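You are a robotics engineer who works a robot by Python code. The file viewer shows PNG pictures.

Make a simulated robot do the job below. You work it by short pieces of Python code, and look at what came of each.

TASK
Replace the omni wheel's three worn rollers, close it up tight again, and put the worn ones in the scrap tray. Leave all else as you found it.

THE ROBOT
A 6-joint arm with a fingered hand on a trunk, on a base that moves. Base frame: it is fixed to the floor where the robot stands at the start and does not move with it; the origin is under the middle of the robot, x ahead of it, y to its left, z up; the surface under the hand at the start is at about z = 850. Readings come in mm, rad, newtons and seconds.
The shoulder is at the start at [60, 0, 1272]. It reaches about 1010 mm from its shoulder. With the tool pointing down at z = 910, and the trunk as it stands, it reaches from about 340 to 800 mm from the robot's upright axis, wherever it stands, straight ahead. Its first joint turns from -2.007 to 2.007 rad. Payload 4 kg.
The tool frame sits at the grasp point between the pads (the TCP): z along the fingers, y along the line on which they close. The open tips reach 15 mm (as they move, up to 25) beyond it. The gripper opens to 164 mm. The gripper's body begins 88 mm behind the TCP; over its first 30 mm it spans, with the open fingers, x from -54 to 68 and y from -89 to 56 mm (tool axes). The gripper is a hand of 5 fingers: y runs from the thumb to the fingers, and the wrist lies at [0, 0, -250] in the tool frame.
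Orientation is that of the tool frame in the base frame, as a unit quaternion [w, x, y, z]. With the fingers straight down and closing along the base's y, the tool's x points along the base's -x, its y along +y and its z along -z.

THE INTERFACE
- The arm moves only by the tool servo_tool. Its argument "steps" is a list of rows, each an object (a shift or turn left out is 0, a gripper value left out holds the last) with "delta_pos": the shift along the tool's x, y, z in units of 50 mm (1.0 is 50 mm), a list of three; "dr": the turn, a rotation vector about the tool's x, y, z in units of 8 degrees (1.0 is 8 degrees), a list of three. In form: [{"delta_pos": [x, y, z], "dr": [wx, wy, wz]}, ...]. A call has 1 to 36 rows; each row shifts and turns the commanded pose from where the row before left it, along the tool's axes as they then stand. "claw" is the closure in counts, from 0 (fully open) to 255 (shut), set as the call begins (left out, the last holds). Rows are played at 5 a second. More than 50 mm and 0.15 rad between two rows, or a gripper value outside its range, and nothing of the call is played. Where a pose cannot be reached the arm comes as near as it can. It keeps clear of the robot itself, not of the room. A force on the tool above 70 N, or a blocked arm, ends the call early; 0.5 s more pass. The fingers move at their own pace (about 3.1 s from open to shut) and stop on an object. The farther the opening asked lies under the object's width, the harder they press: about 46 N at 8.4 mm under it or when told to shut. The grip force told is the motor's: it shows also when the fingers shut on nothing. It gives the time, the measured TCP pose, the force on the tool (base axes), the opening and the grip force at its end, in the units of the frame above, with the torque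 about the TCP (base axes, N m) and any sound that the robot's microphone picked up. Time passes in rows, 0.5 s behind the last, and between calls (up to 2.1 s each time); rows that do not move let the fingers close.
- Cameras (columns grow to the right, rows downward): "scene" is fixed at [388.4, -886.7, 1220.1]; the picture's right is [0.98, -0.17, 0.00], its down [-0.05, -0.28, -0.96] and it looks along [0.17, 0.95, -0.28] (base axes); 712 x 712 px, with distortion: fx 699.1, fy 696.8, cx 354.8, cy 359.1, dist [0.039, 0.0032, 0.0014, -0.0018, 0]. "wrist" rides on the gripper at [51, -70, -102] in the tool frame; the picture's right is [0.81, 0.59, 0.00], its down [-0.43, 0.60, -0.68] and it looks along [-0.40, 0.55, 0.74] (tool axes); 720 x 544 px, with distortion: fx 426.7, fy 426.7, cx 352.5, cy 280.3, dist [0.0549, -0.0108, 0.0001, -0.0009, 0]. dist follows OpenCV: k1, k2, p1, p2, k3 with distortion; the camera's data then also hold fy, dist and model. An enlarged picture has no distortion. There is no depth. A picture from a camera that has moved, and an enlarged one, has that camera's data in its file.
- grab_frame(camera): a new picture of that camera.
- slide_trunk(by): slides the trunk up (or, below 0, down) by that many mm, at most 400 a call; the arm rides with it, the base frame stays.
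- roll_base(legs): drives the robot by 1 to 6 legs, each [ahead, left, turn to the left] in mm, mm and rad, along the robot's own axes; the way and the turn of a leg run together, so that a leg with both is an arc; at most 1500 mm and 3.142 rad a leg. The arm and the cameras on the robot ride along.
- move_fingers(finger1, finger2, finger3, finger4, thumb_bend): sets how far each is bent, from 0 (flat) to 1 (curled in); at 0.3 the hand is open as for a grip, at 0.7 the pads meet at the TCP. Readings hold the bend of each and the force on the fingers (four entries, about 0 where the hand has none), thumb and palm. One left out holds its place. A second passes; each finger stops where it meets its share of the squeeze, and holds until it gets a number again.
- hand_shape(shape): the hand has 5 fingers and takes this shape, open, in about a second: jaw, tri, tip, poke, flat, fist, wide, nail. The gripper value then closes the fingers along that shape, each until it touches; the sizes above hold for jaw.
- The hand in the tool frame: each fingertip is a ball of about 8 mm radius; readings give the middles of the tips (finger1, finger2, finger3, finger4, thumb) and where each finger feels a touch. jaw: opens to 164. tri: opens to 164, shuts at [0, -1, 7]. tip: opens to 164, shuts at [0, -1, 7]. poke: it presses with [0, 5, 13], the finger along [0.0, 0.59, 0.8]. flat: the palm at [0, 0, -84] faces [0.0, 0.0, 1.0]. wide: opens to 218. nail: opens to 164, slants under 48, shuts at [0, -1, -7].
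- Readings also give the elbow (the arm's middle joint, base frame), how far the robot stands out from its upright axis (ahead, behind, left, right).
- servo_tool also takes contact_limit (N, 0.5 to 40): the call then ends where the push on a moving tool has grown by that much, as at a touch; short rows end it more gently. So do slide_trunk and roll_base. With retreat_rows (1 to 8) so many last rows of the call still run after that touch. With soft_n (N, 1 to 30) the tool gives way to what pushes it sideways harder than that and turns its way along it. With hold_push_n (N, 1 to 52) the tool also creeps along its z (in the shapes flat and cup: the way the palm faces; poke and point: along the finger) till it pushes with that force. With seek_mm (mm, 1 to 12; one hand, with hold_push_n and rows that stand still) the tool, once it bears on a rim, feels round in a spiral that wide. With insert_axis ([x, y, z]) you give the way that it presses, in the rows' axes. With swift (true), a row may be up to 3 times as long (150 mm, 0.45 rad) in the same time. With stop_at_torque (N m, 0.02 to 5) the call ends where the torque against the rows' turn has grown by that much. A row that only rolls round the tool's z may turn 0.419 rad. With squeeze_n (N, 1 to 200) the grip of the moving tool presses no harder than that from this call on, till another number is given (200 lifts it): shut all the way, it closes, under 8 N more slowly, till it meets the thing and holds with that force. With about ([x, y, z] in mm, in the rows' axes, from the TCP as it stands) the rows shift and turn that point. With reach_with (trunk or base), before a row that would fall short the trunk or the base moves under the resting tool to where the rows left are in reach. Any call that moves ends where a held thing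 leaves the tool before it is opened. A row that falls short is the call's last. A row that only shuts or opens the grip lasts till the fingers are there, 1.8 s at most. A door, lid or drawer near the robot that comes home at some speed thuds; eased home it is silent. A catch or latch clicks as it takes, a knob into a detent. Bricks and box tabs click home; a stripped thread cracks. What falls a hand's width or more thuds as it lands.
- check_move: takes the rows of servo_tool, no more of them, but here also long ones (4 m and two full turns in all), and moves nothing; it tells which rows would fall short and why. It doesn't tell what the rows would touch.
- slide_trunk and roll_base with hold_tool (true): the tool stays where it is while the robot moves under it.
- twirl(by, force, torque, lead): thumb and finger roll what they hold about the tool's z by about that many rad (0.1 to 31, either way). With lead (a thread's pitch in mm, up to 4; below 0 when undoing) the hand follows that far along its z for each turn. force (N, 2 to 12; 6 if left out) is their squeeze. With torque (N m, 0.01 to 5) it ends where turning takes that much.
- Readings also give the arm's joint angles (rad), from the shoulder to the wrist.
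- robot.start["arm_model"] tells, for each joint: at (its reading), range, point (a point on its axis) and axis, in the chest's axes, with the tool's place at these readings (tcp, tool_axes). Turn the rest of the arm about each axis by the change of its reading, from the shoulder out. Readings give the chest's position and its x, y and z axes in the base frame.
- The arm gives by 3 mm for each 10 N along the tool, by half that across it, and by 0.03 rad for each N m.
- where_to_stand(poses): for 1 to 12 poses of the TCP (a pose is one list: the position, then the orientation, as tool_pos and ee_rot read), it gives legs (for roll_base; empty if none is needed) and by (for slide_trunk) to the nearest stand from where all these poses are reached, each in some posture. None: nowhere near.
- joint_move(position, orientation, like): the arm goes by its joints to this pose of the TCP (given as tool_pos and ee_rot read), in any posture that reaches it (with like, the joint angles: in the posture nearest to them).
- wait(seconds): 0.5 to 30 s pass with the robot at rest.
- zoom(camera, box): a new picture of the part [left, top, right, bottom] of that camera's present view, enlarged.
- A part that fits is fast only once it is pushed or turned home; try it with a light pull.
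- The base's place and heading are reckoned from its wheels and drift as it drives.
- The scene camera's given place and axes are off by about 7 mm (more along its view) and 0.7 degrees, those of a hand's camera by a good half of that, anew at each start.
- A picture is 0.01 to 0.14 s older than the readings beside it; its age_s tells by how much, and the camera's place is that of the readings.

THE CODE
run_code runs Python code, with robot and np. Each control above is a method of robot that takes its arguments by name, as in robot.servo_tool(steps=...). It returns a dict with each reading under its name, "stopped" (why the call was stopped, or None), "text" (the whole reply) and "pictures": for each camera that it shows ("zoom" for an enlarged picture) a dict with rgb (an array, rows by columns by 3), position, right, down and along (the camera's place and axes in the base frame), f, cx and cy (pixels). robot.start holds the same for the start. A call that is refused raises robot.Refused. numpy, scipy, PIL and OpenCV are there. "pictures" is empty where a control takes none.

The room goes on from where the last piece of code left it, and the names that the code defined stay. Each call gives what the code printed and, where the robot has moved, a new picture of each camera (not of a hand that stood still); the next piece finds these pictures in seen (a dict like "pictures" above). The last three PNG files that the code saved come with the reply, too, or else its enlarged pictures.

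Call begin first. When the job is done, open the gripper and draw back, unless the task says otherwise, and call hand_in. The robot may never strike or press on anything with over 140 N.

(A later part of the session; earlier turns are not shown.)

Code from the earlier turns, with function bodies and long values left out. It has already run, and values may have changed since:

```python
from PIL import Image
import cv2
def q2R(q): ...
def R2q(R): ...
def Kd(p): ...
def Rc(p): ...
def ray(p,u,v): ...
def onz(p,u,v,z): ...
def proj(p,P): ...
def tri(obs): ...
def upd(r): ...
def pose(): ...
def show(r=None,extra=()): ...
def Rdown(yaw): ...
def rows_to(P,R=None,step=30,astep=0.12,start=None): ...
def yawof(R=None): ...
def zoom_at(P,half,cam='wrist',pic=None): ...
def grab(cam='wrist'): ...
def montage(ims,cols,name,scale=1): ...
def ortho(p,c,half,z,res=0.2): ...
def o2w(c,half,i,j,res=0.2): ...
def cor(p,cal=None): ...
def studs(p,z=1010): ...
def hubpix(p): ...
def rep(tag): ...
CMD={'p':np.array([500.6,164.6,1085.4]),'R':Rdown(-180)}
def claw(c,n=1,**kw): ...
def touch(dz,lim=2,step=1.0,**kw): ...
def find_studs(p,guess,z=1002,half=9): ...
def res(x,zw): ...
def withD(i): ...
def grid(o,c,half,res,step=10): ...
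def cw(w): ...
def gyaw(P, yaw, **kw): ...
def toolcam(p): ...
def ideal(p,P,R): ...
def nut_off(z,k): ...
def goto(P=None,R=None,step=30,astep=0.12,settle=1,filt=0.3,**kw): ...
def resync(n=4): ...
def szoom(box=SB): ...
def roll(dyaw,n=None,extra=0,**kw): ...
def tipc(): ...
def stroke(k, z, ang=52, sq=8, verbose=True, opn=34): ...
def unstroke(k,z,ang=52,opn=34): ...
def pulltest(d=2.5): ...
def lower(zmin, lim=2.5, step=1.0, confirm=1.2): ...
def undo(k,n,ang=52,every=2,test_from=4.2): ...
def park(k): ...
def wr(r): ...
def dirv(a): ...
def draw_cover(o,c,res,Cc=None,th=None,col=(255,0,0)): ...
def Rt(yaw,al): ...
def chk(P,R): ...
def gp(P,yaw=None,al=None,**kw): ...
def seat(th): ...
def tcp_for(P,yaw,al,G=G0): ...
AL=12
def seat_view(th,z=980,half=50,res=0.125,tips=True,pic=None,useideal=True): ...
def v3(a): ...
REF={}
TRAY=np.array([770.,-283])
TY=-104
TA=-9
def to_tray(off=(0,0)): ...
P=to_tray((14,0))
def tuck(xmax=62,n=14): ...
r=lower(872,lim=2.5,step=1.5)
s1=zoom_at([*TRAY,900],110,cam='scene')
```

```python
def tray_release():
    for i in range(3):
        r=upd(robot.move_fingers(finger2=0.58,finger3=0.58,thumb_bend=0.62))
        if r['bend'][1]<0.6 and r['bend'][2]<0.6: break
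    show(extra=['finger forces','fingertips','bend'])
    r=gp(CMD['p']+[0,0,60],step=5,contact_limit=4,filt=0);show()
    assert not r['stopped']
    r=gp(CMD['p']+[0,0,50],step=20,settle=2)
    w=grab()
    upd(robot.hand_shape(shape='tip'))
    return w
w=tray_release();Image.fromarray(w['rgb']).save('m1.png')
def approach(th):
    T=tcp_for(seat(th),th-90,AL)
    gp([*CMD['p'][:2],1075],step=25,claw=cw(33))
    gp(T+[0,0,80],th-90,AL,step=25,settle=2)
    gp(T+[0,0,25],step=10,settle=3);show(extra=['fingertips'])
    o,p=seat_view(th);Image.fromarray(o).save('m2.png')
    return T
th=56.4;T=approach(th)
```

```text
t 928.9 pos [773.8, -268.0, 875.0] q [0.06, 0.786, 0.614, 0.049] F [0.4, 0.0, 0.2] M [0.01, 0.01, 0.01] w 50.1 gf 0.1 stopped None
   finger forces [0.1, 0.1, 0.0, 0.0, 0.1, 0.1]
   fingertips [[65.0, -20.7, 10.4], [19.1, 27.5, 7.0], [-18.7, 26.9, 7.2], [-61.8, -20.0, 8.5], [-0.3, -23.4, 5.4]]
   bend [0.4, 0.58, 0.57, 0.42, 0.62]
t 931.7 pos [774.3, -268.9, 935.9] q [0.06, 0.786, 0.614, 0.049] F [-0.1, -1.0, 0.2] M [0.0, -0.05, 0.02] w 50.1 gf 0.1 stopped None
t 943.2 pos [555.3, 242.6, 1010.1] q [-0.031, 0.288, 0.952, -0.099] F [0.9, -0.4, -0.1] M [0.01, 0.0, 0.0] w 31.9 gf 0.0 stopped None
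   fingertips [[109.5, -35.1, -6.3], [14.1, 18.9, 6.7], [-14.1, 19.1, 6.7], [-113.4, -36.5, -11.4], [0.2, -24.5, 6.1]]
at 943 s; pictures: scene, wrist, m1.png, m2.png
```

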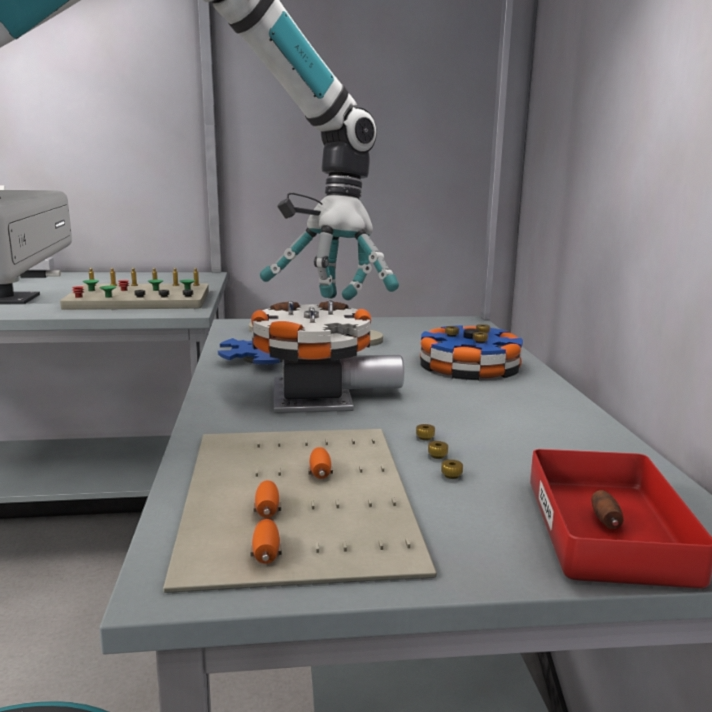

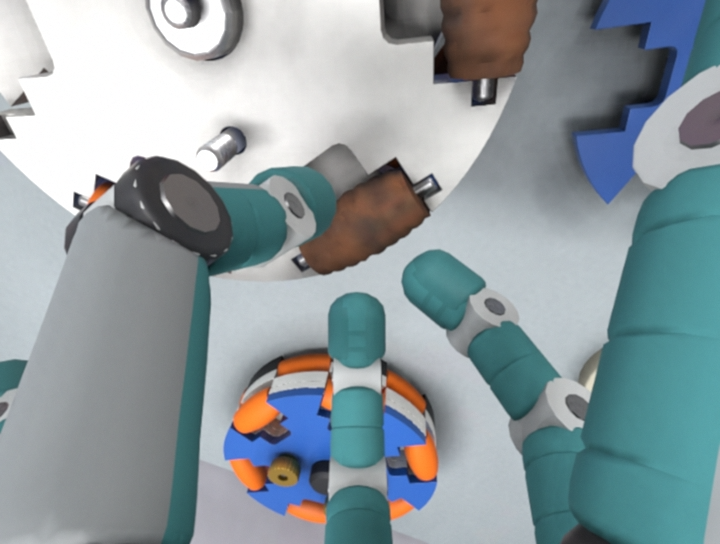

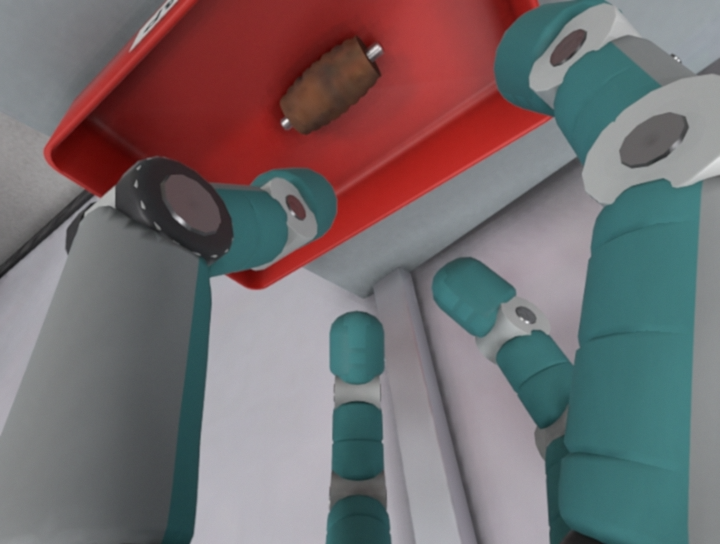

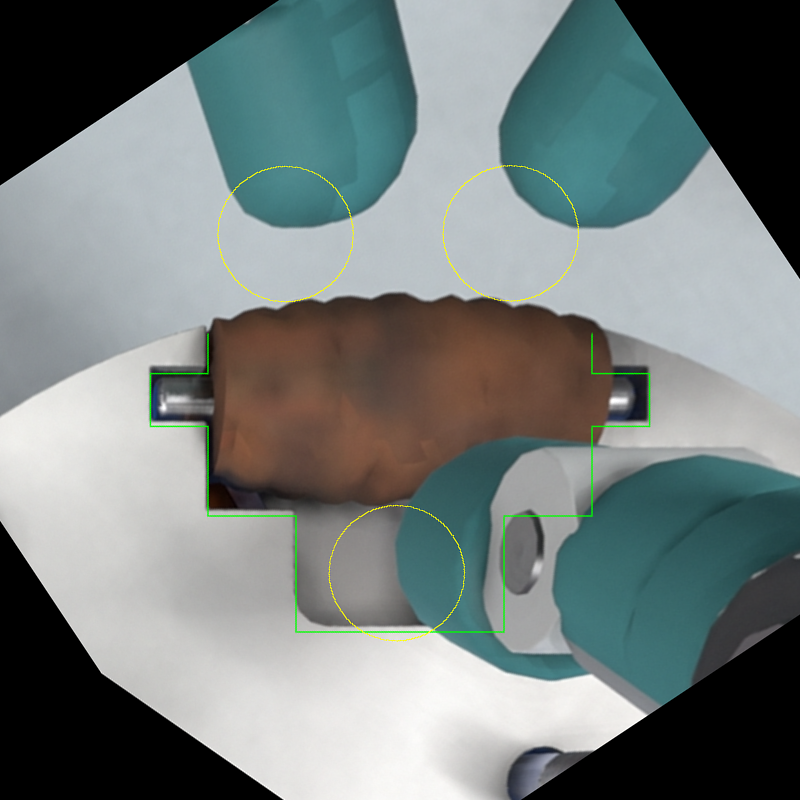

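```python
def take_out(th,T,de,dt):
    CMD['p']=CMD['p']-de*v3(th)-dt*v3(th+90)
    T1=T+1.0*v3(th)
    gp(T1+[0,0,12],step=5,filt=0)
    r=gp(T1,step=1.5,settle=2,contact_limit=3,filt=0);show(extra=['finger forces','touch'])
    r=claw(255,6,squeeze_n=6);show(extra=['fingertips','finger forces','touch'])
    assert 18<r['gripper_width']<27
    REF[th]=dict(w=grab(),z=zoom_at(seat(th),110),p=CMD['p'].copy())
    r=gp(CMD['p']+[0,0,16],step=2,settle=2,contact_limit=4,filt=0);show(extra=['finger forces','touch'])
    assert not r['stopped']
    r=gp(CMD['p']+[0,0,30],step=6,settle=2);show(extra=['finger forces','touch'])
take_out(th,T,0.6,0)
s1=szoom([252,250,372,370]);Image.fromarray(s1['rgb']).save('m1.png')
```

```text
t 946.3 pos [556.2, 244.9, 986.1] q [-0.031, 0.288, 0.952, -0.099] F [0.2, 0.3, -0.2] M [-0.01, 0.0, 0.0] w 32.1 gf 0.2 stopped None
   finger forces [0.0, 0.0, 0.0, 0.0, 0.5, 0.1]
   touch [None, None, None, None, [-1.8, -29.1, 11.9]]
t 948.3 pos [556.3, 244.9, 985.9] q [-0.03, 0.289, 0.952, -0.098] F [0.5, 0.4, 0.0] M [0.06, -0.01, -0.01] w 25.2 gf 6.4 stopped None
   fingertips [[91.2, -29.9, 3.2], [10.7, 15.6, 6.3], [-11.7, 16.5, 7.2], [-95.2, -31.6, 2.9], [-0.1, -19.5, 5.5]]
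   finger forces [0.0, 3.1, 3.4, 0.0, 5.0, 0.1]
   touch [None, [10.8, 10.9, 7.5], [-9.9, 10.0, 8.9], None, [-0.3, -14.2, 7.2]]
t 950.5 pos [556.3, 244.5, 1000.6] q [-0.03, 0.288, 0.952, -0.098] F [-0.2, -0.6, -0.4] M [0.03, -0.02, 0.01] w 25.2 gf 6.1 stopped None
   finger forces [0.0, 2.7, 3.0, 0.0, 5.3, 0.0]
   touch [None, [9.8, 9.7, 8.2], [-11.5, 10.7, 8.0], None, [-0.7, -15.0, 7.3]]
t 952.0 pos [556.5, 245.3, 1032.5] q [-0.03, 0.288, 0.952, -0.098] F [0.5, 0.2, -1.0] M [0.01, 0.01, -0.03] w 24.8 gf 5.8 stopped None
   finger forces [0.0, 3.0, 3.1, 0.1, 5.8, 0.0]
   touch [None, [10.2, 9.3, 7.3], [-11.0, 9.3, 8.0], None, [-0.2, -14.5, 6.7]]
at 952 s; pictures: scene, wrist, m1.png
```

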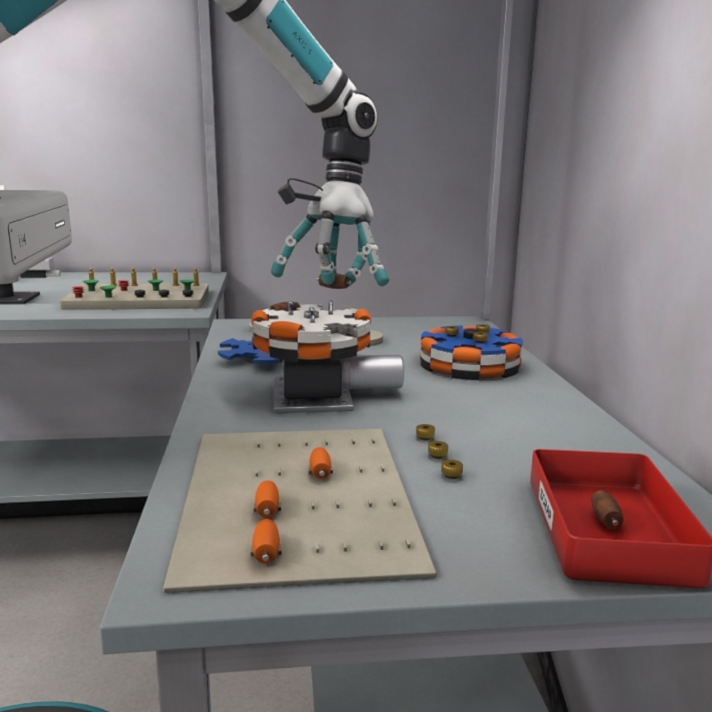

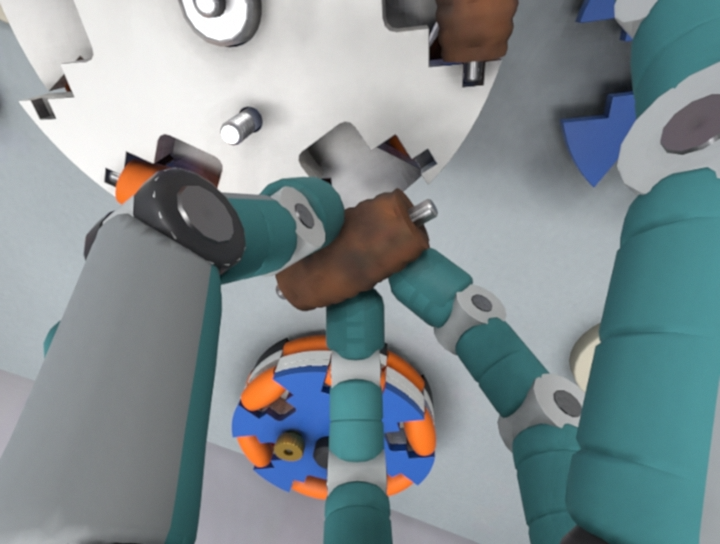

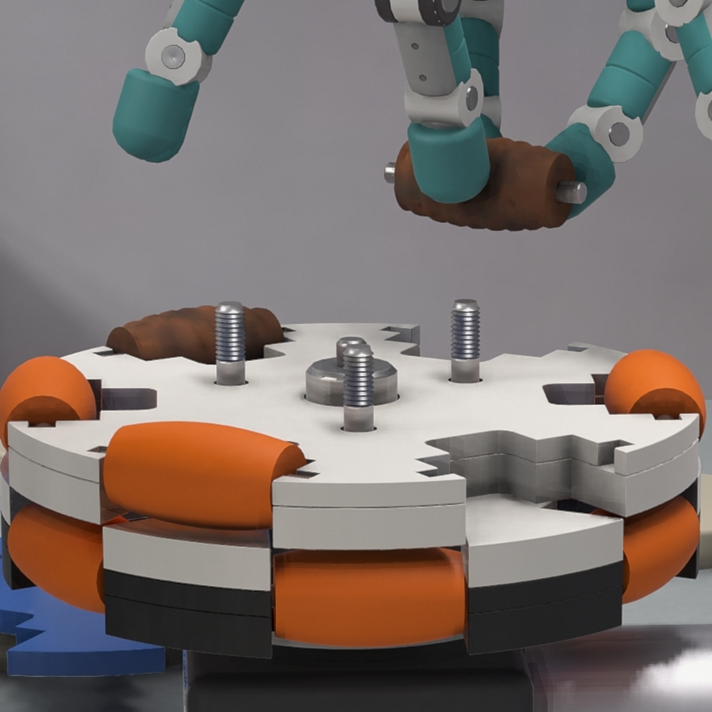

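```python
P=to_tray((-50,3))
s0=zoom_at([*TRAY,900],110,cam='scene')
r=gp([*P,890],step=3,contact_limit=3,filt=0);show()
if not r['stopped']: r=lower(872,lim=2.5,step=1.5)
show(extra=['finger forces','fingertips','touch'])
s1=zoom_at([*TRAY,900],110,cam='scene');montage([s0['rgb'],s1['rgb']],2,'m1.png')
```

```text
t 962.5 pos [763.0, -331.1, 934.6] q [0.062, 0.785, 0.614, 0.049] F [-0.3, 0.8, 0.2] M [0.0, -0.02, 0.02] w 23.8 gf 5.9 stopped None
   finger forces [0.0, 2.4, 3.1, 0.0, 5.5, 0.0]
t 965.8 pos [761.9, -332.2, 889.4] q [0.062, 0.785, 0.614, 0.049] F [-0.9, 0.0, 0.5] M [-0.01, -0.03, 0.01] w 25.2 gf 5.6 stopped None
STOPPED stopped in row 12: the force on the tool changed by as much as was asked; the commanded pose now lies on the row's line, as far along as the tool got
STOPPED stopped in row 2: the force on the tool changed by as much as was asked; the commanded pose now lies on the row's line, as far along as the tool got
t 972.4 pos [763.7, -331.8, 875.9] q [0.063, 0.785, 0.614, 0.049] F [0.6, -0.3, 1.5] M [0.01, -0.02, 0.0] w 24.6 gf 6.0 stopped None
   finger forces [0.0, 3.7, 3.4, 0.0, 6.0, 0.0]
   fingertips [[89.7, -28.3, 5.1], [10.8, 15.6, 6.4], [-11.9, 16.8, 7.3], [-95.2, -31.6, 2.9], [0.0, -20.5, 5.5]]
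   touch [None, [10.3, 9.5, 6.6], [-10.4, 10.3, 8.4], None, [0.0, -15.4, 7.1]]
at 972 s; pictures: scene, wrist, m1.png
```

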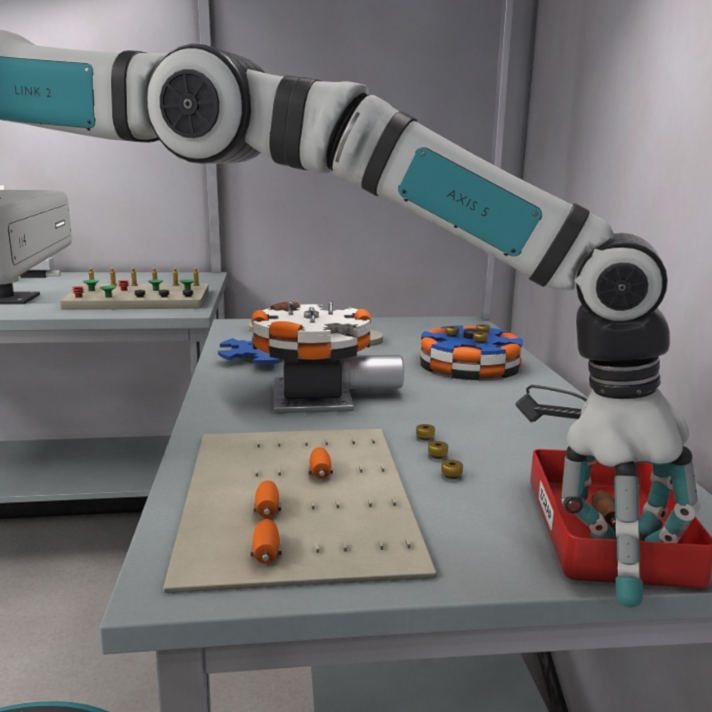

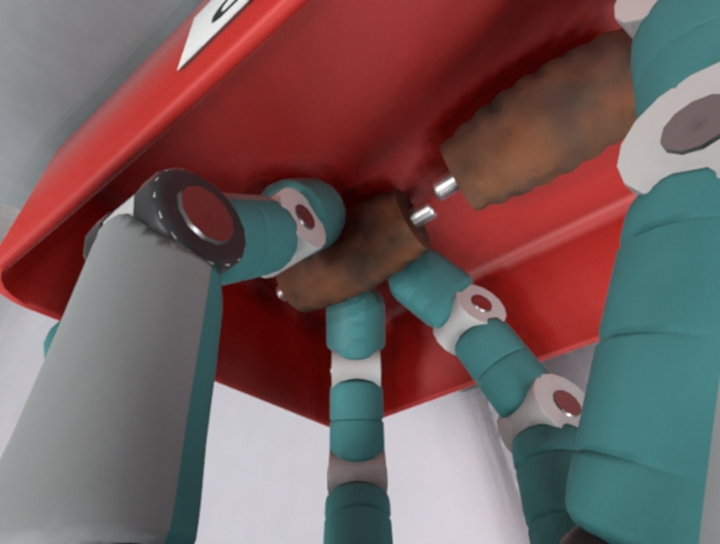

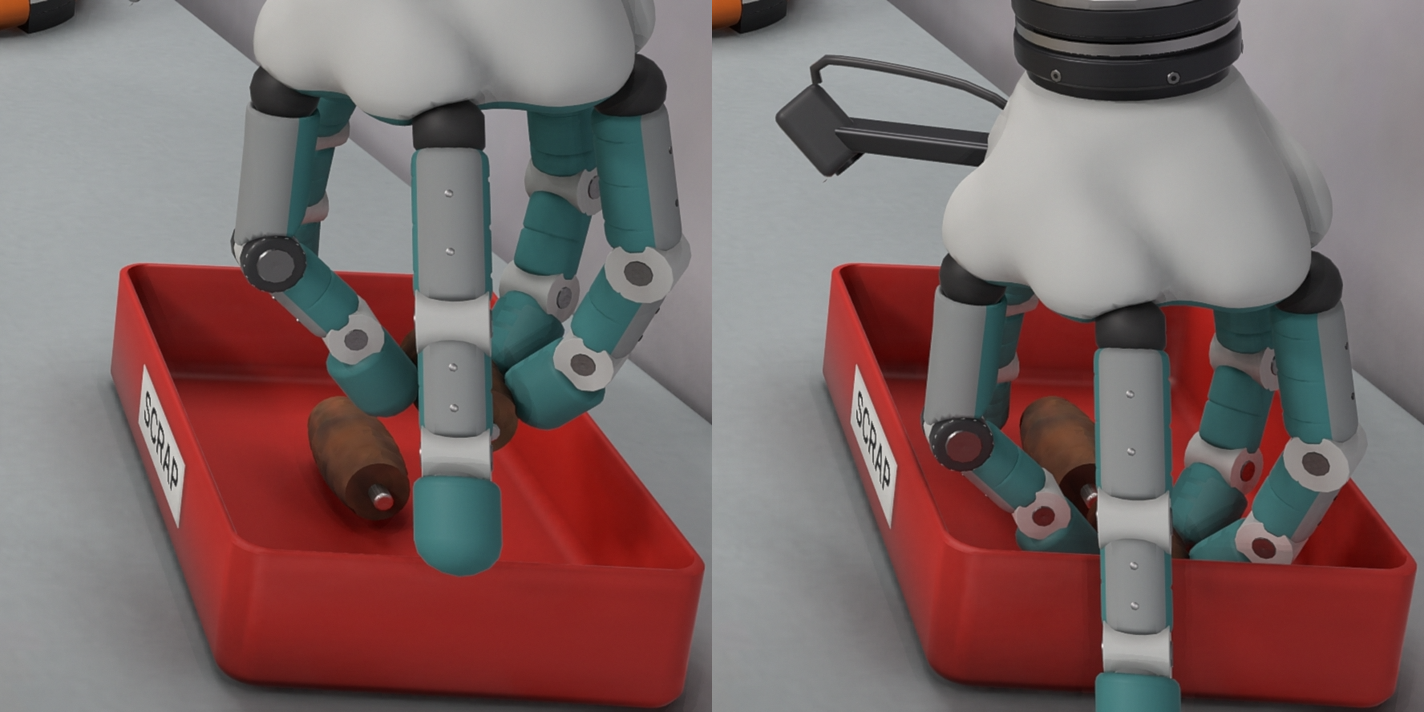

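```python
def tray_release():
    r=claw(cw(31),3);show(extra=['finger forces','fingertips'])
    r=gp(CMD['p']+[0,0,60],step=5,contact_limit=4,filt=0);show()
    assert not r['stopped']
    r=gp(CMD['p']+[0,0,50],step=20,settle=2)
    return grab()
w=tray_release();Image.fromarray(w['rgb']).save('m1.png')
th=116.4;T=approach(th)
```

```text
t 974.1 pos [763.5, -332.0, 875.4] q [0.062, 0.785, 0.614, 0.049] F [0.3, -0.7, -0.7] M [0.01, 0.03, 0.01] w 32.6 gf 0.1 stopped None
   finger forces [0.0, 0.1, 0.1, 0.1, 0.1, 0.0]
   fingertips [[111.1, -35.6, -7.6], [14.5, 19.3, 6.6], [-14.0, 18.9, 5.4], [-108.2, -35.2, -5.6], [-0.6, -24.6, 5.8]]
t 977.2 pos [764.1, -331.9, 935.2] q [0.063, 0.785, 0.614, 0.049] F [0.3, 0.7, 0.5] M [-0.04, 0.04, 0.01] w 32.6 gf 0.2 stopped None
t 988.2 pos [471.0, 248.3, 1011.5] q [0.024, -0.229, 0.968, -0.099] F [-0.7, -1.0, 0.4] M [-0.01, 0.06, 0.01] w 33.2 gf 0.0 stopped None
   fingertips [[112.0, -36.0, -9.5], [15.0, 19.6, 6.3], [-14.0, 19.8, 6.1], [-113.6, -37.1, -10.6], [-0.6, -24.6, 5.8]]
at 988 s; pictures: scene, wrist, m1.png, m2.png
```

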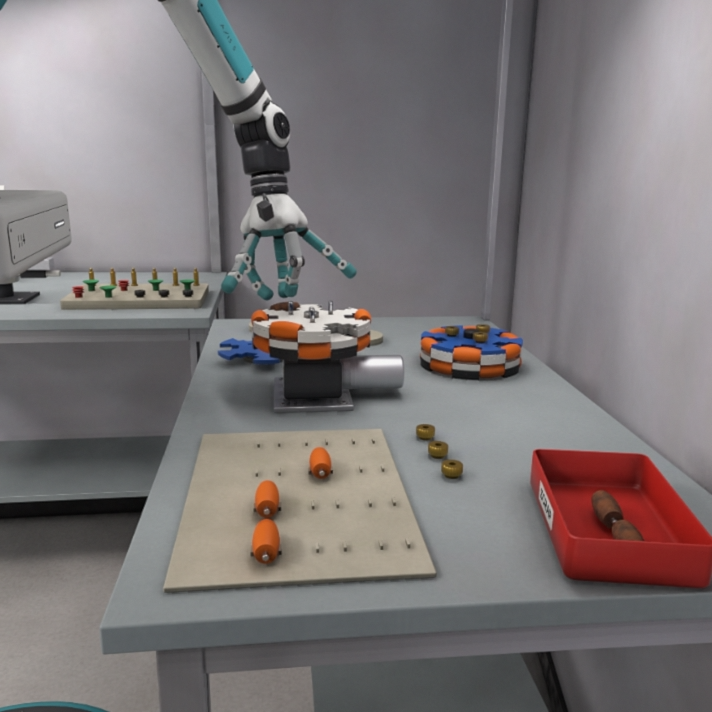

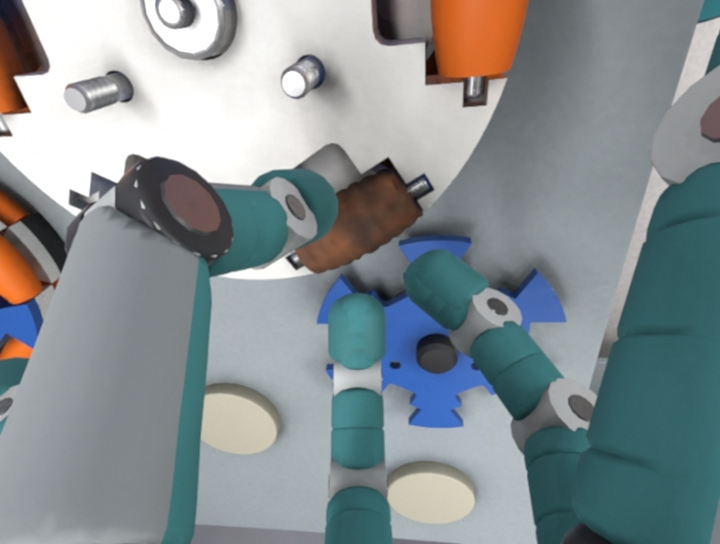

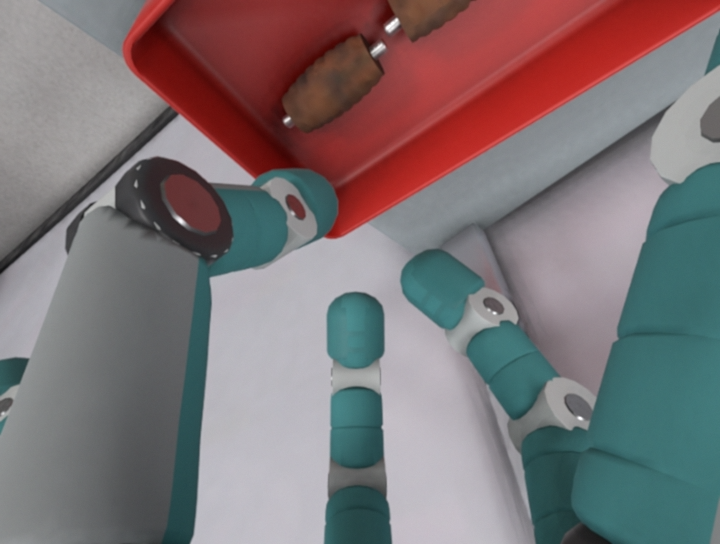

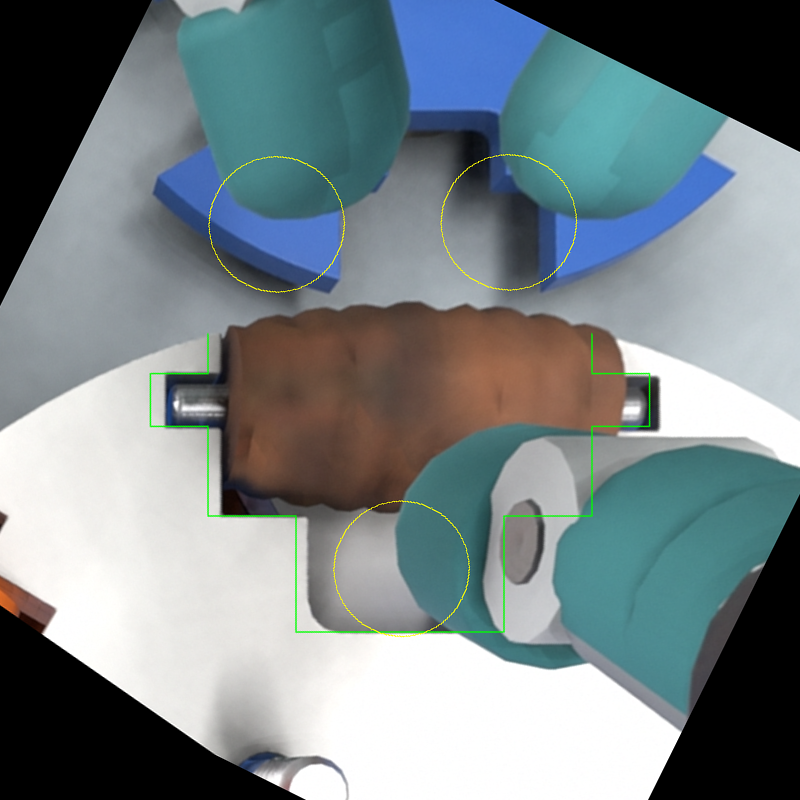

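```python
take_out(th,T,-0.2,-1.4)
P=to_tray((56,12))
r=gp([*P,890],step=3,contact_limit=3,filt=0);show()
if not r['stopped']: r=lower(874,lim=2.5,step=1.5)
show(extra=['finger forces','fingertips','touch'])
s1=zoom_at([*TRAY,900],110,cam='scene');Image.fromarray(s1['rgb']).save('m1.png')
```

```text
t 991.5 pos [472.5, 249.3, 985.9] q [0.024, -0.229, 0.968, -0.099] F [0.1, 0.5, 0.3] M [-0.01, 0.03, 0.0] w 33.2 gf 0.1 stopped None
   finger forces [0.0, 0.0, 0.0, 0.1, 0.0, 0.1]
   touch None
t 993.6 pos [472.5, 249.3, 985.8] q [0.024, -0.229, 0.968, -0.099] F [1.0, -0.2, -0.5] M [0.0, 0.0, -0.01] w 24.6 gf 5.6 stopped None
   fingertips [[91.1, -30.0, 4.3], [11.9, 15.4, 7.4], [-10.8, 16.5, 6.6], [-89.4, -29.0, 4.5], [-0.3, -20.3, 5.5]]
   finger forces [0.1, 2.8, 2.6, 0.0, 5.1, 0.0]
   touch [None, [11.2, 10.8, 8.5], [-10.1, 9.9, 8.0], None, [-0.2, -14.0, 7.0]]
t 995.8 pos [471.9, 249.7, 1002.6] q [0.024, -0.229, 0.968, -0.099] F [0.8, -0.7, 0.2] M [0.0, -0.03, -0.01] w 24.4 gf 5.8 stopped None
   finger forces [0.0, 2.7, 2.6, 0.0, 5.0, 0.0]
   touch [None, [10.6, 9.6, 8.3], [-10.4, 10.2, 7.5], None, [0.6, -14.4, 7.0]]
t 997.3 pos [473.7, 249.5, 1032.1] q [0.024, -0.229, 0.968, -0.099] F [-0.7, -0.7, -0.7] M [0.0, 0.0, -0.01] w 24.4 gf 6.4 stopped None
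   finger forces [0.0, 2.8, 2.8, 0.0, 5.5, 0.0]
   touch [None, [11.0, 10.4, 7.3], [-10.7, 10.0, 9.0], None, [-0.3, -14.1, 6.9]]
t 1008.6 pos [798.1, -230.5, 932.4] q [0.061, 0.785, 0.615, 0.049] F [-0.8, -0.2, -0.5] M [0.01, 0.01, -0.02] w 25.1 gf 5.7 stopped None
   finger forces [0.1, 2.6, 3.4, 0.1, 5.9, 0.1]
t 1012.1 pos [795.9, -229.7, 890.4] q [0.061, 0.785, 0.615, 0.048] F [0.7, 0.8, 0.2] M [-0.04, 0.01, -0.02] w 25.9 gf 5.8 stopped None
STOPPED stopped in row 11: the force on the tool changed by as much as was asked; the commanded pose now lies on the row's line, as far along as the tool got
STOPPED stopped in row 2: the force on the tool changed by as much as was asked; the commanded pose now lies on the row's line, as far along as the tool got
t 1018.1 pos [796.1, -230.8, 877.2] q [0.061, 0.785, 0.615, 0.049] F [0.3, -0.4, 2.1] M [0.0, -0.04, -0.02] w 24.7 gf 5.6 stopped None
   finger forces [0.0, 3.2, 3.9, 0.0, 6.0, 0.0]
   fingertips [[88.9, -28.8, 5.1], [11.8, 15.4, 6.8], [-11.6, 15.4, 5.7], [-88.8, -28.7, 4.9], [-0.3, -20.3, 5.5]]
   touch [None, [10.6, 8.7, 7.4], [-10.3, 9.9, 7.5], None, [0.1, -15.7, 6.9]]
at 1018 s; pictures: scene, wrist, m1.png
```

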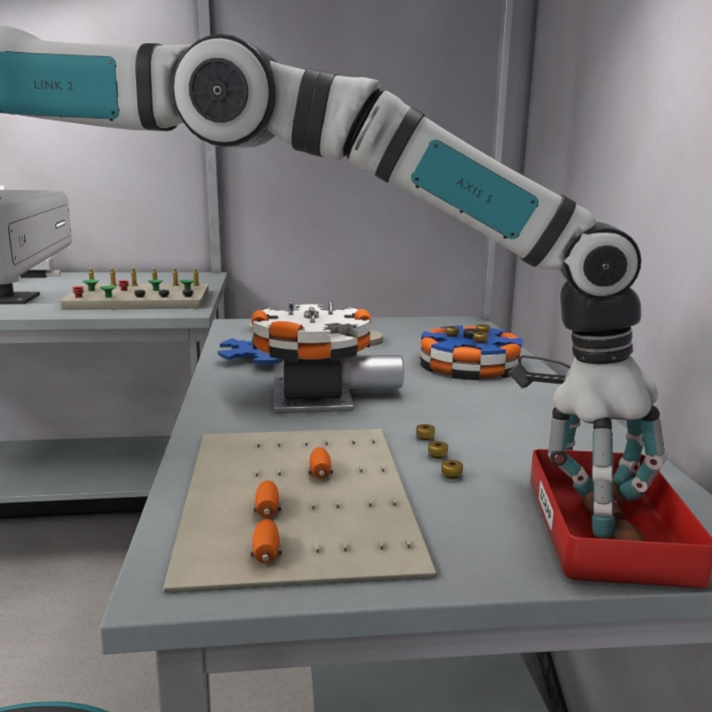

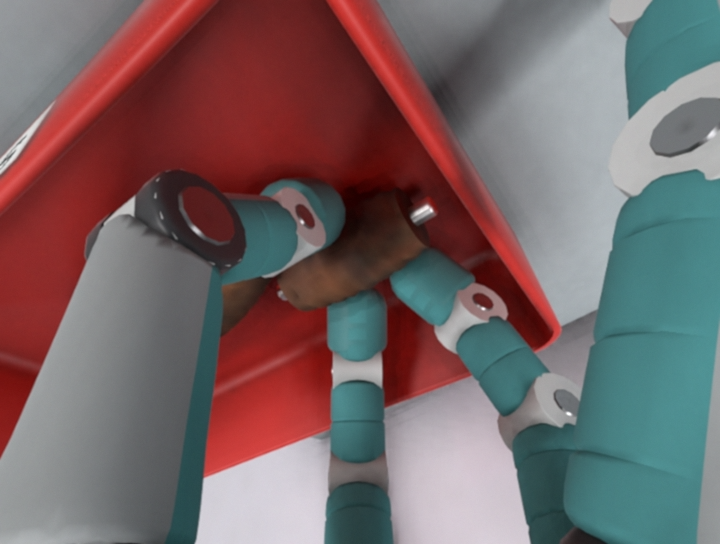

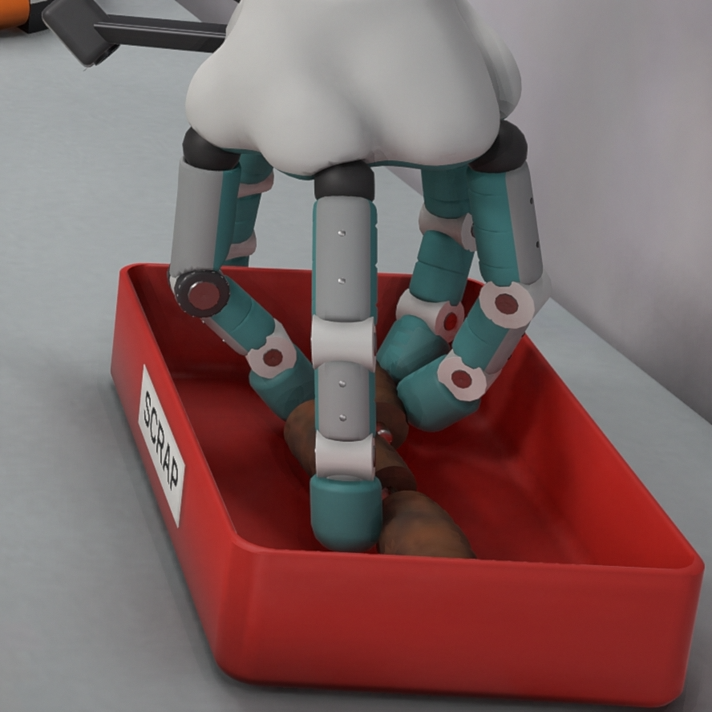

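```python
w=tray_release();Image.fromarray(w['rgb']).save('m1.png')
SP=[np.array([488.3,-117.]),np.array([420.3,-199.]),np.array([415.2,-285.])]
YS=-93.6;ZS=866.5
def spare_view(S,z=None,half=45,res=0.125,pic=None):
    z=ZS if z is None else z
    p=pic or zoom_at([*S,z],130)
    q=ideal(p,CMD['p'],CMD['R'])
    o=ortho(q,S,half,z,res);n=o.shape[0]
    M=cv2.getRotationMatrix2D((n/2-.5,n/2-.5),-CMD['yaw'],1)
    o=cv2.warpAffine(o,M,(n,n),flags=cv2.INTER_CUBIC)
    for a in [-30,-23,0,23,30]: cv2.line(o,(int(n/2+a/res),int(n/2-16/res)),(int(n/2+a/res),int(n/2+16/res)),(0,255,0),1)
    cv2.line(o,(0,n//2),(n,n//2),(0,255,0),1)
    return o,p
gp([*SP[0],990],YS,0,step=25,claw=cw(38))
T=tcp_for([*SP[0],ZS],YS,0)
gp(T+[0,0,70],step=20,settle=3)
o1,p1=spare_view(SP[0])
gp(T+[0,0,25],step=10,settle=3);show()
o2,p2=spare_view(SP[0])
montage([o1,o2],2,'m2.png')
```

```text
t 1019.8 pos [795.5, -230.7, 874.9] q [0.061, 0.785, 0.615, 0.049] F [0.4, 0.1, -0.3] M [0.02, 0.01, 0.04] w 31.1 gf 0.1 stopped None
   finger forces [0.0, 0.0, 0.0, 0.1, 0.0, 0.0]
   fingertips [[110.8, -35.6, -10.1], [13.6, 19.0, 7.2], [-12.9, 19.5, 6.3], [-109.3, -35.7, -8.0], [0.1, -24.2, 5.6]]
t 1022.6 pos [797.2, -229.3, 935.2] q [0.061, 0.785, 0.615, 0.048] F [1.0, 0.8, -0.4] M [-0.03, 0.02, 0.01] w 31.3 gf 0.0 stopped None
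t 1030.1 pos [489.8, -118.3, 901.6] q [-0.002, 0.726, 0.688, 0.0] F [-0.4, -0.1, 0.2] M [0.03, -0.04, 0.02] w 37.6 gf 0.1 stopped None
at 1030 s; pictures: scene, wrist, m1.png, m2.png
```

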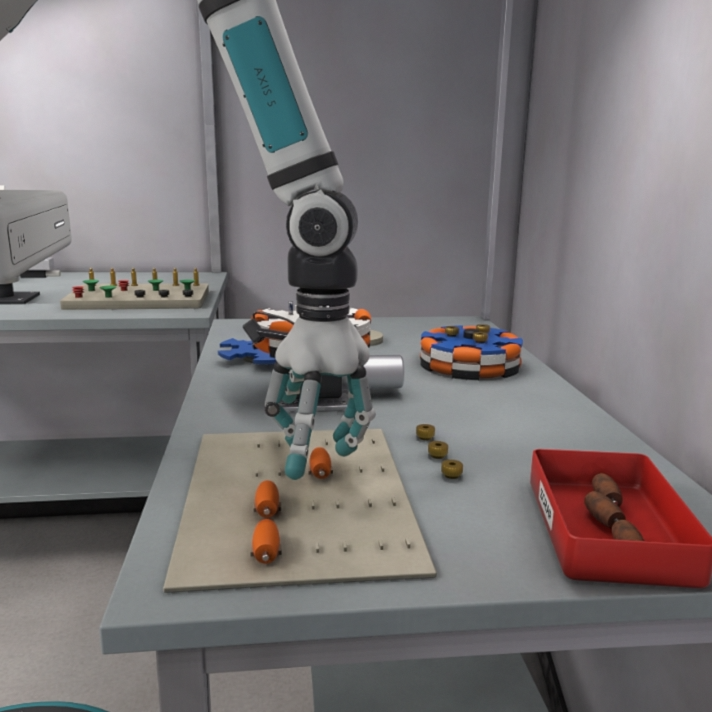

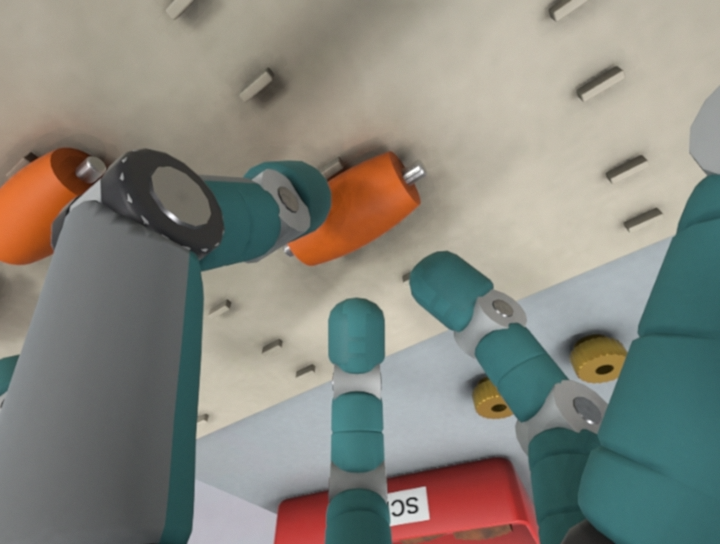

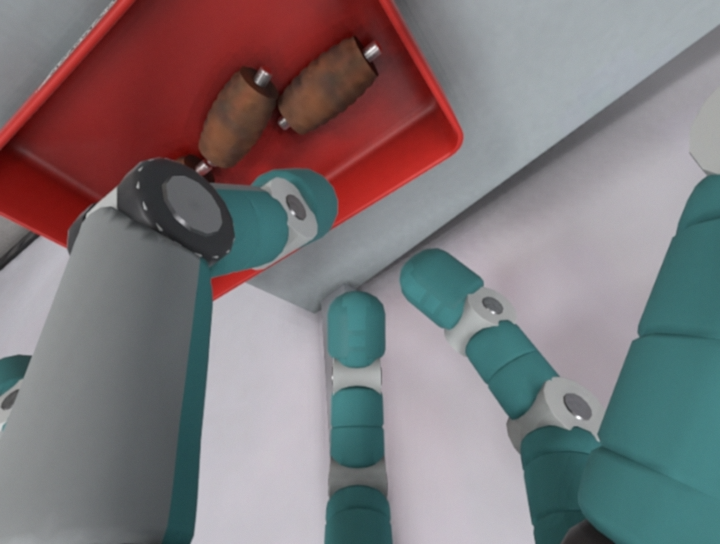

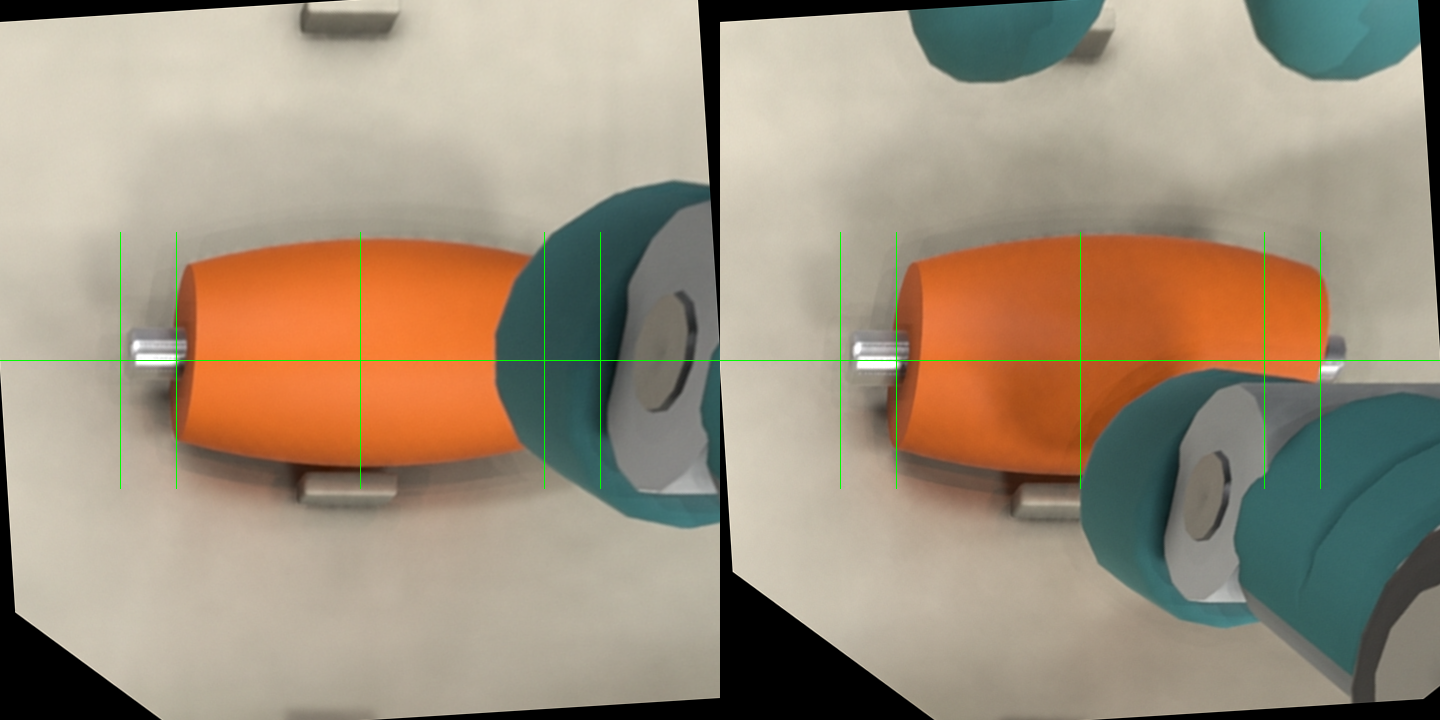

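```python
def pick_spare(T,dx,dy):
    T1=T+dx*v3(YS)+dy*v3(YS+90)
    gp(T1+[0,0,12],step=5,filt=0,claw=cw(35))
    r=gp(T1,step=1.5,settle=2,contact_limit=3,filt=0);show(extra=['finger forces','touch'])
    r=claw(255,7,squeeze_n=7);show(extra=['fingertips','finger forces','touch'])
    assert 18<r['gripper_width']<28
    r=gp(CMD['p']+[0,0,16],step=2,settle=2,contact_limit=4,filt=0);show(extra=['finger forces','touch'])
    r=gp(CMD['p']+[0,0,30],step=6,settle=2);show(extra=['finger forces','touch'])
def held_view(pic=None,z=9,res=0.125,half=45):
    # picture rectified onto a plane across the tool axis, in the tool frame (tool +x to the left, +y up)
    p=pic or robot.zoom(camera='wrist',box=[230,160,490,356])['pictures']['zoom']
    q=ideal(p,[0,0,0],Rdown(0))
    o=ortho(q,[0,-2],half,-z,res);n=o.shape[0]
    for a in [-30,-23,0,23,30]: cv2.line(o,(int(n/2+a/res),int(n/2-16/res)),(int(n/2+a/res),int(n/2+16/res)),(0,255,0),1)
    cv2.line(o,(0,n//2),(n,n//2),(0,255,0),1)
    return o[n//4:3*n//4],p
pick_spare(T,1.6,0.7)
o,p=held_view()
montage([o]+[held_view(REF[t]['z'])[0] for t in REF],2,'m1.png')
```

```text
t 1033.7 pos [489.8, -118.6, 874.5] q [-0.002, 0.726, 0.688, 0.0] F [0.7, 0.0, -0.3] M [-0.02, -0.02, -0.03] w 34.7 gf 0.1 stopped None
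   finger forces [0.0, 0.0, 0.0, 0.0, 0.0, 0.1]
   touch None
t 1035.9 pos [489.8, -118.6, 874.5] q [-0.002, 0.726, 0.688, 0.0] F [0.3, 0.4, -0.2] M [0.0, 0.0, -0.01] w 25.2 gf 7.3 stopped None
   fingertips [[90.3, -28.9, 4.1], [11.4, 17.2, 6.2], [-12.4, 16.1, 5.5], [-96.8, -31.2, 2.3], [0.0, -20.1, 6.1]]
   finger forces [0.0, 3.3, 3.8, 0.0, 6.6, 0.1]
   touch [None, [10.4, 10.9, 6.2], [-11.4, 9.6, 6.3], None, [0.0, -13.9, 5.7]]
t 1038.1 pos [490.6, -118.1, 889.6] q [-0.002, 0.726, 0.688, 0.0] F [-1.3, 1.1, -0.7] M [-0.01, 0.01, 0.0] w 24.9 gf 7.1 stopped None
   finger forces [0.0, 3.7, 3.2, 0.1, 6.6, 0.1]
   touch [None, [10.8, 9.3, 6.0], [-10.1, 9.9, 5.9], None, [0.5, -14.3, 6.8]]
t 1039.8 pos [490.0, -118.7, 920.5] q [-0.002, 0.726, 0.688, 0.0] F [-0.1, 0.2, 0.1] M [-0.01, 0.01, -0.01] w 24.9 gf 7.1 stopped None
   finger forces [0.1, 3.8, 3.7, 0.0, 7.0, 0.0]
   touch [None, [11.5, 9.6, 5.4], [-10.6, 9.9, 5.5], None, [0.6, -14.6, 5.6]]
at 1040 s; pictures: scene, wrist, m1.png
```

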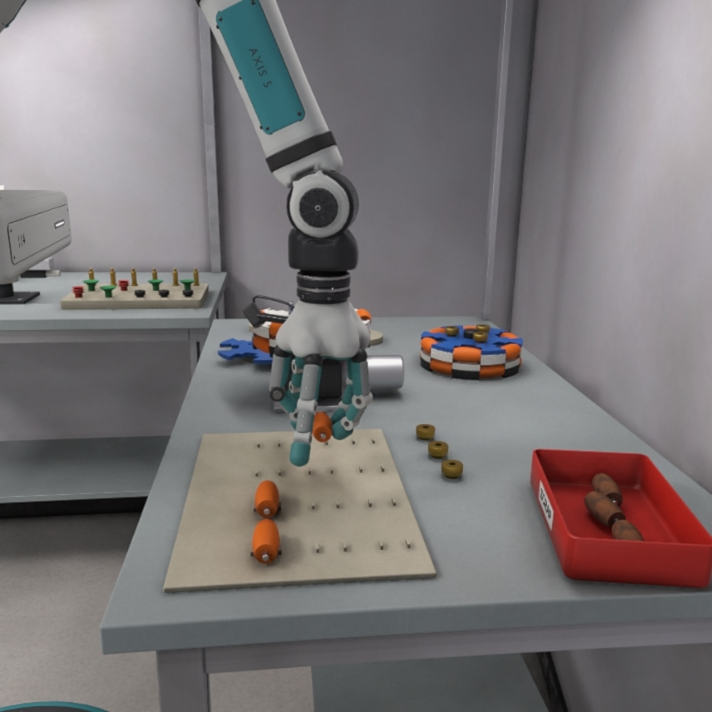

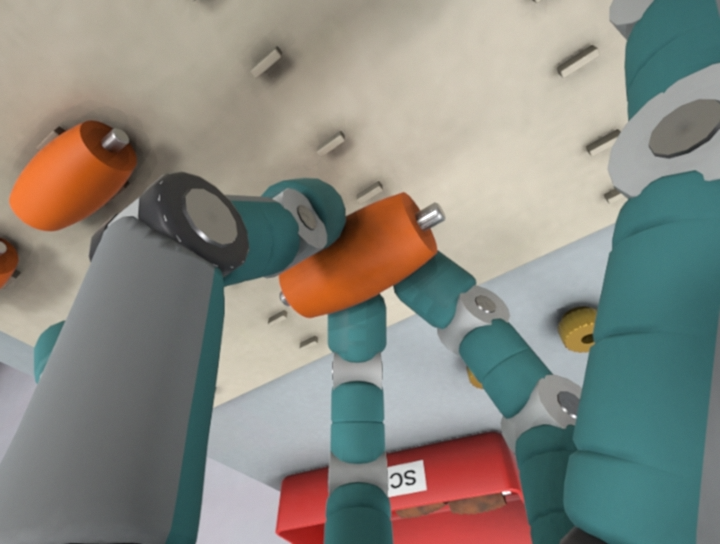

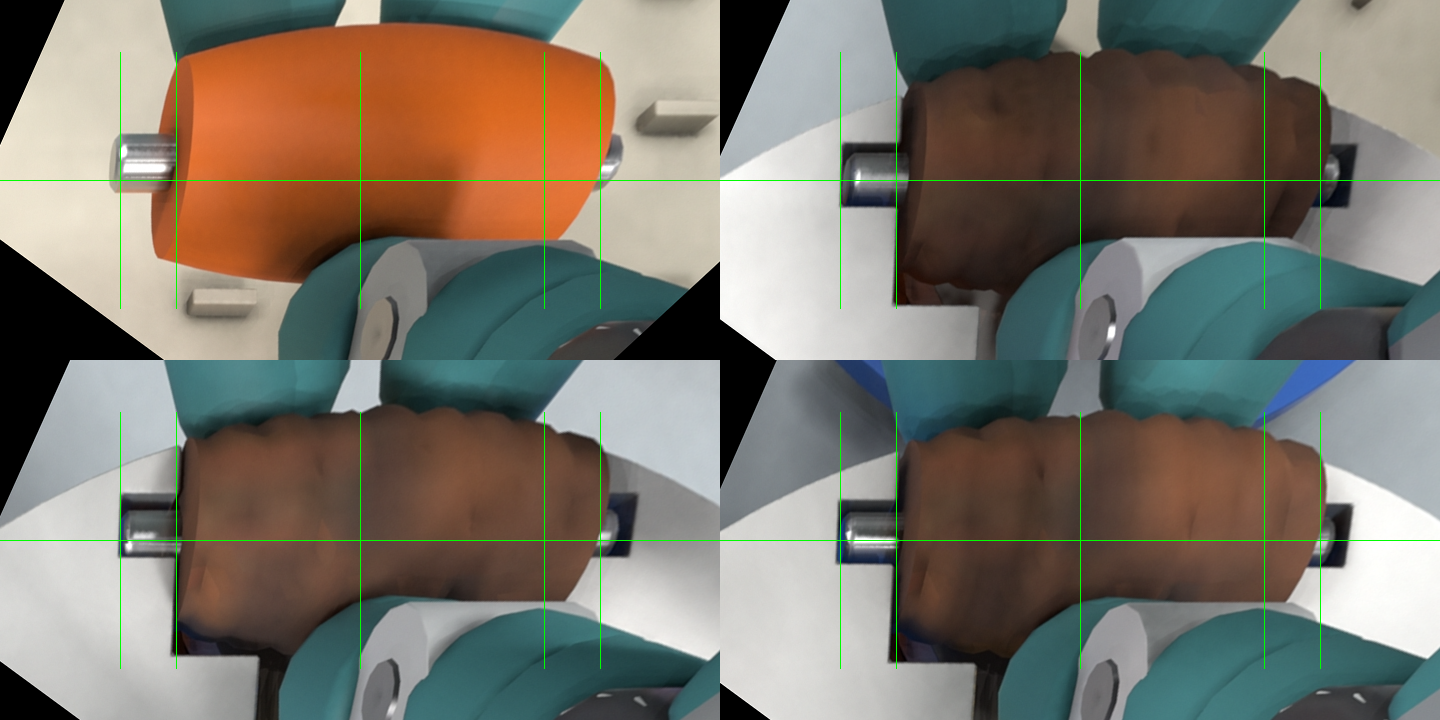

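```python
T1=T+1.6*v3(YS)+0.7*v3(YS+90)
gp(T1+[0,0,8],step=8,filt=0)
r=lower(872,lim=2.5,step=1);show(extra=['finger forces','touch']);print(CMD['p'])
claw(cw(34),3)
r=gp(CMD['p']+[0,0,4.0],step=2,settle=2,filt=0);show();print(CMD['p'])
r=claw(255,7,squeeze_n=7);show(extra=['fingertips','finger forces','touch'])
r=gp(CMD['p']+[0,0,16],step=2,settle=2,contact_limit=4,filt=0);show(extra=['finger forces','touch'])
r=gp(CMD['p']+[0,0,30],step=6,settle=2);show(extra=['finger forces','touch'])
o,p=held_view()
montage([o]+[held_view(REF[t]['z'])[0] for t in REF],2,'m1.png')
```

```text
STOPPED stopped in row 11: the force on the tool changed by as much as was asked; the commanded pose now lies on the row's line, as far along as the tool got
t 1045.6 pos [490.0, -119.5, 873.8] q [-0.002, 0.726, 0.688, 0.0] F [0.6, 0.0, 1.8] M [-0.04, 0.01, 0.04] w 24.7 gf 7.1 stopped None
   finger forces [0.0, 3.8, 3.9, 0.0, 7.4, 0.0]
   touch [None, [10.9, 9.6, 6.8], [-10.9, 9.7, 7.3], None, [-0.3, -15.1, 7.2]]
[ 490.894 -118.766  873.3  ]
t 1048.3 pos [490.9, -117.4, 879.1] q [-0.002, 0.726, 0.688, 0.0] F [0.5, 0.5, 0.1] M [0.0, 0.01, -0.04] w 34.2 gf 0.1 stopped None
[ 490.894 -118.766  877.3  ]
t 1050.8 pos [490.9, -117.4, 879.0] q [-0.002, 0.726, 0.688, 0.0] F [-0.6, 0.6, 0.6] M [-0.04, -0.01, -0.01] w 23.8 gf 6.6 stopped None
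   fingertips [[89.1, -28.5, 5.3], [11.0, 16.4, 6.0], [-10.6, 15.3, 6.7], [-98.0, -32.1, 1.3], [-0.2, -19.7, 7.8]]
   finger forces [0.0, 3.6, 4.1, 0.0, 7.3, 0.1]
   touch [None, [9.7, 9.5, 6.7], [-10.0, 10.1, 7.0], None, [0.2, -15.3, 7.5]]
t 1053.0 pos [492.1, -117.3, 893.0] q [-0.002, 0.726, 0.688, 0.0] F [-0.7, 0.5, -0.3] M [0.01, 0.0, -0.01] w 24.0 gf 6.8 stopped None
   finger forces [0.0, 3.7, 3.9, 0.0, 7.3, 0.0]
   touch [None, [10.6, 10.2, 6.6], [-9.2, 10.3, 7.6], None, [-0.2, -15.6, 8.1]]
t 1054.7 pos [491.1, -118.0, 922.0] q [-0.002, 0.726, 0.688, 0.0] F [-0.7, 0.0, -1.0] M [0.0, -0.04, -0.03] w 24.0 gf 7.7 stopped None
   finger forces [0.0, 3.4, 4.2, 0.1, 7.5, 0.0]
   touch [None, [10.9, 9.7, 6.7], [-10.3, 9.4, 7.1], None, [-0.2, -15.0, 7.5]]
at 1055 s; pictures: scene, wrist, m1.png
```

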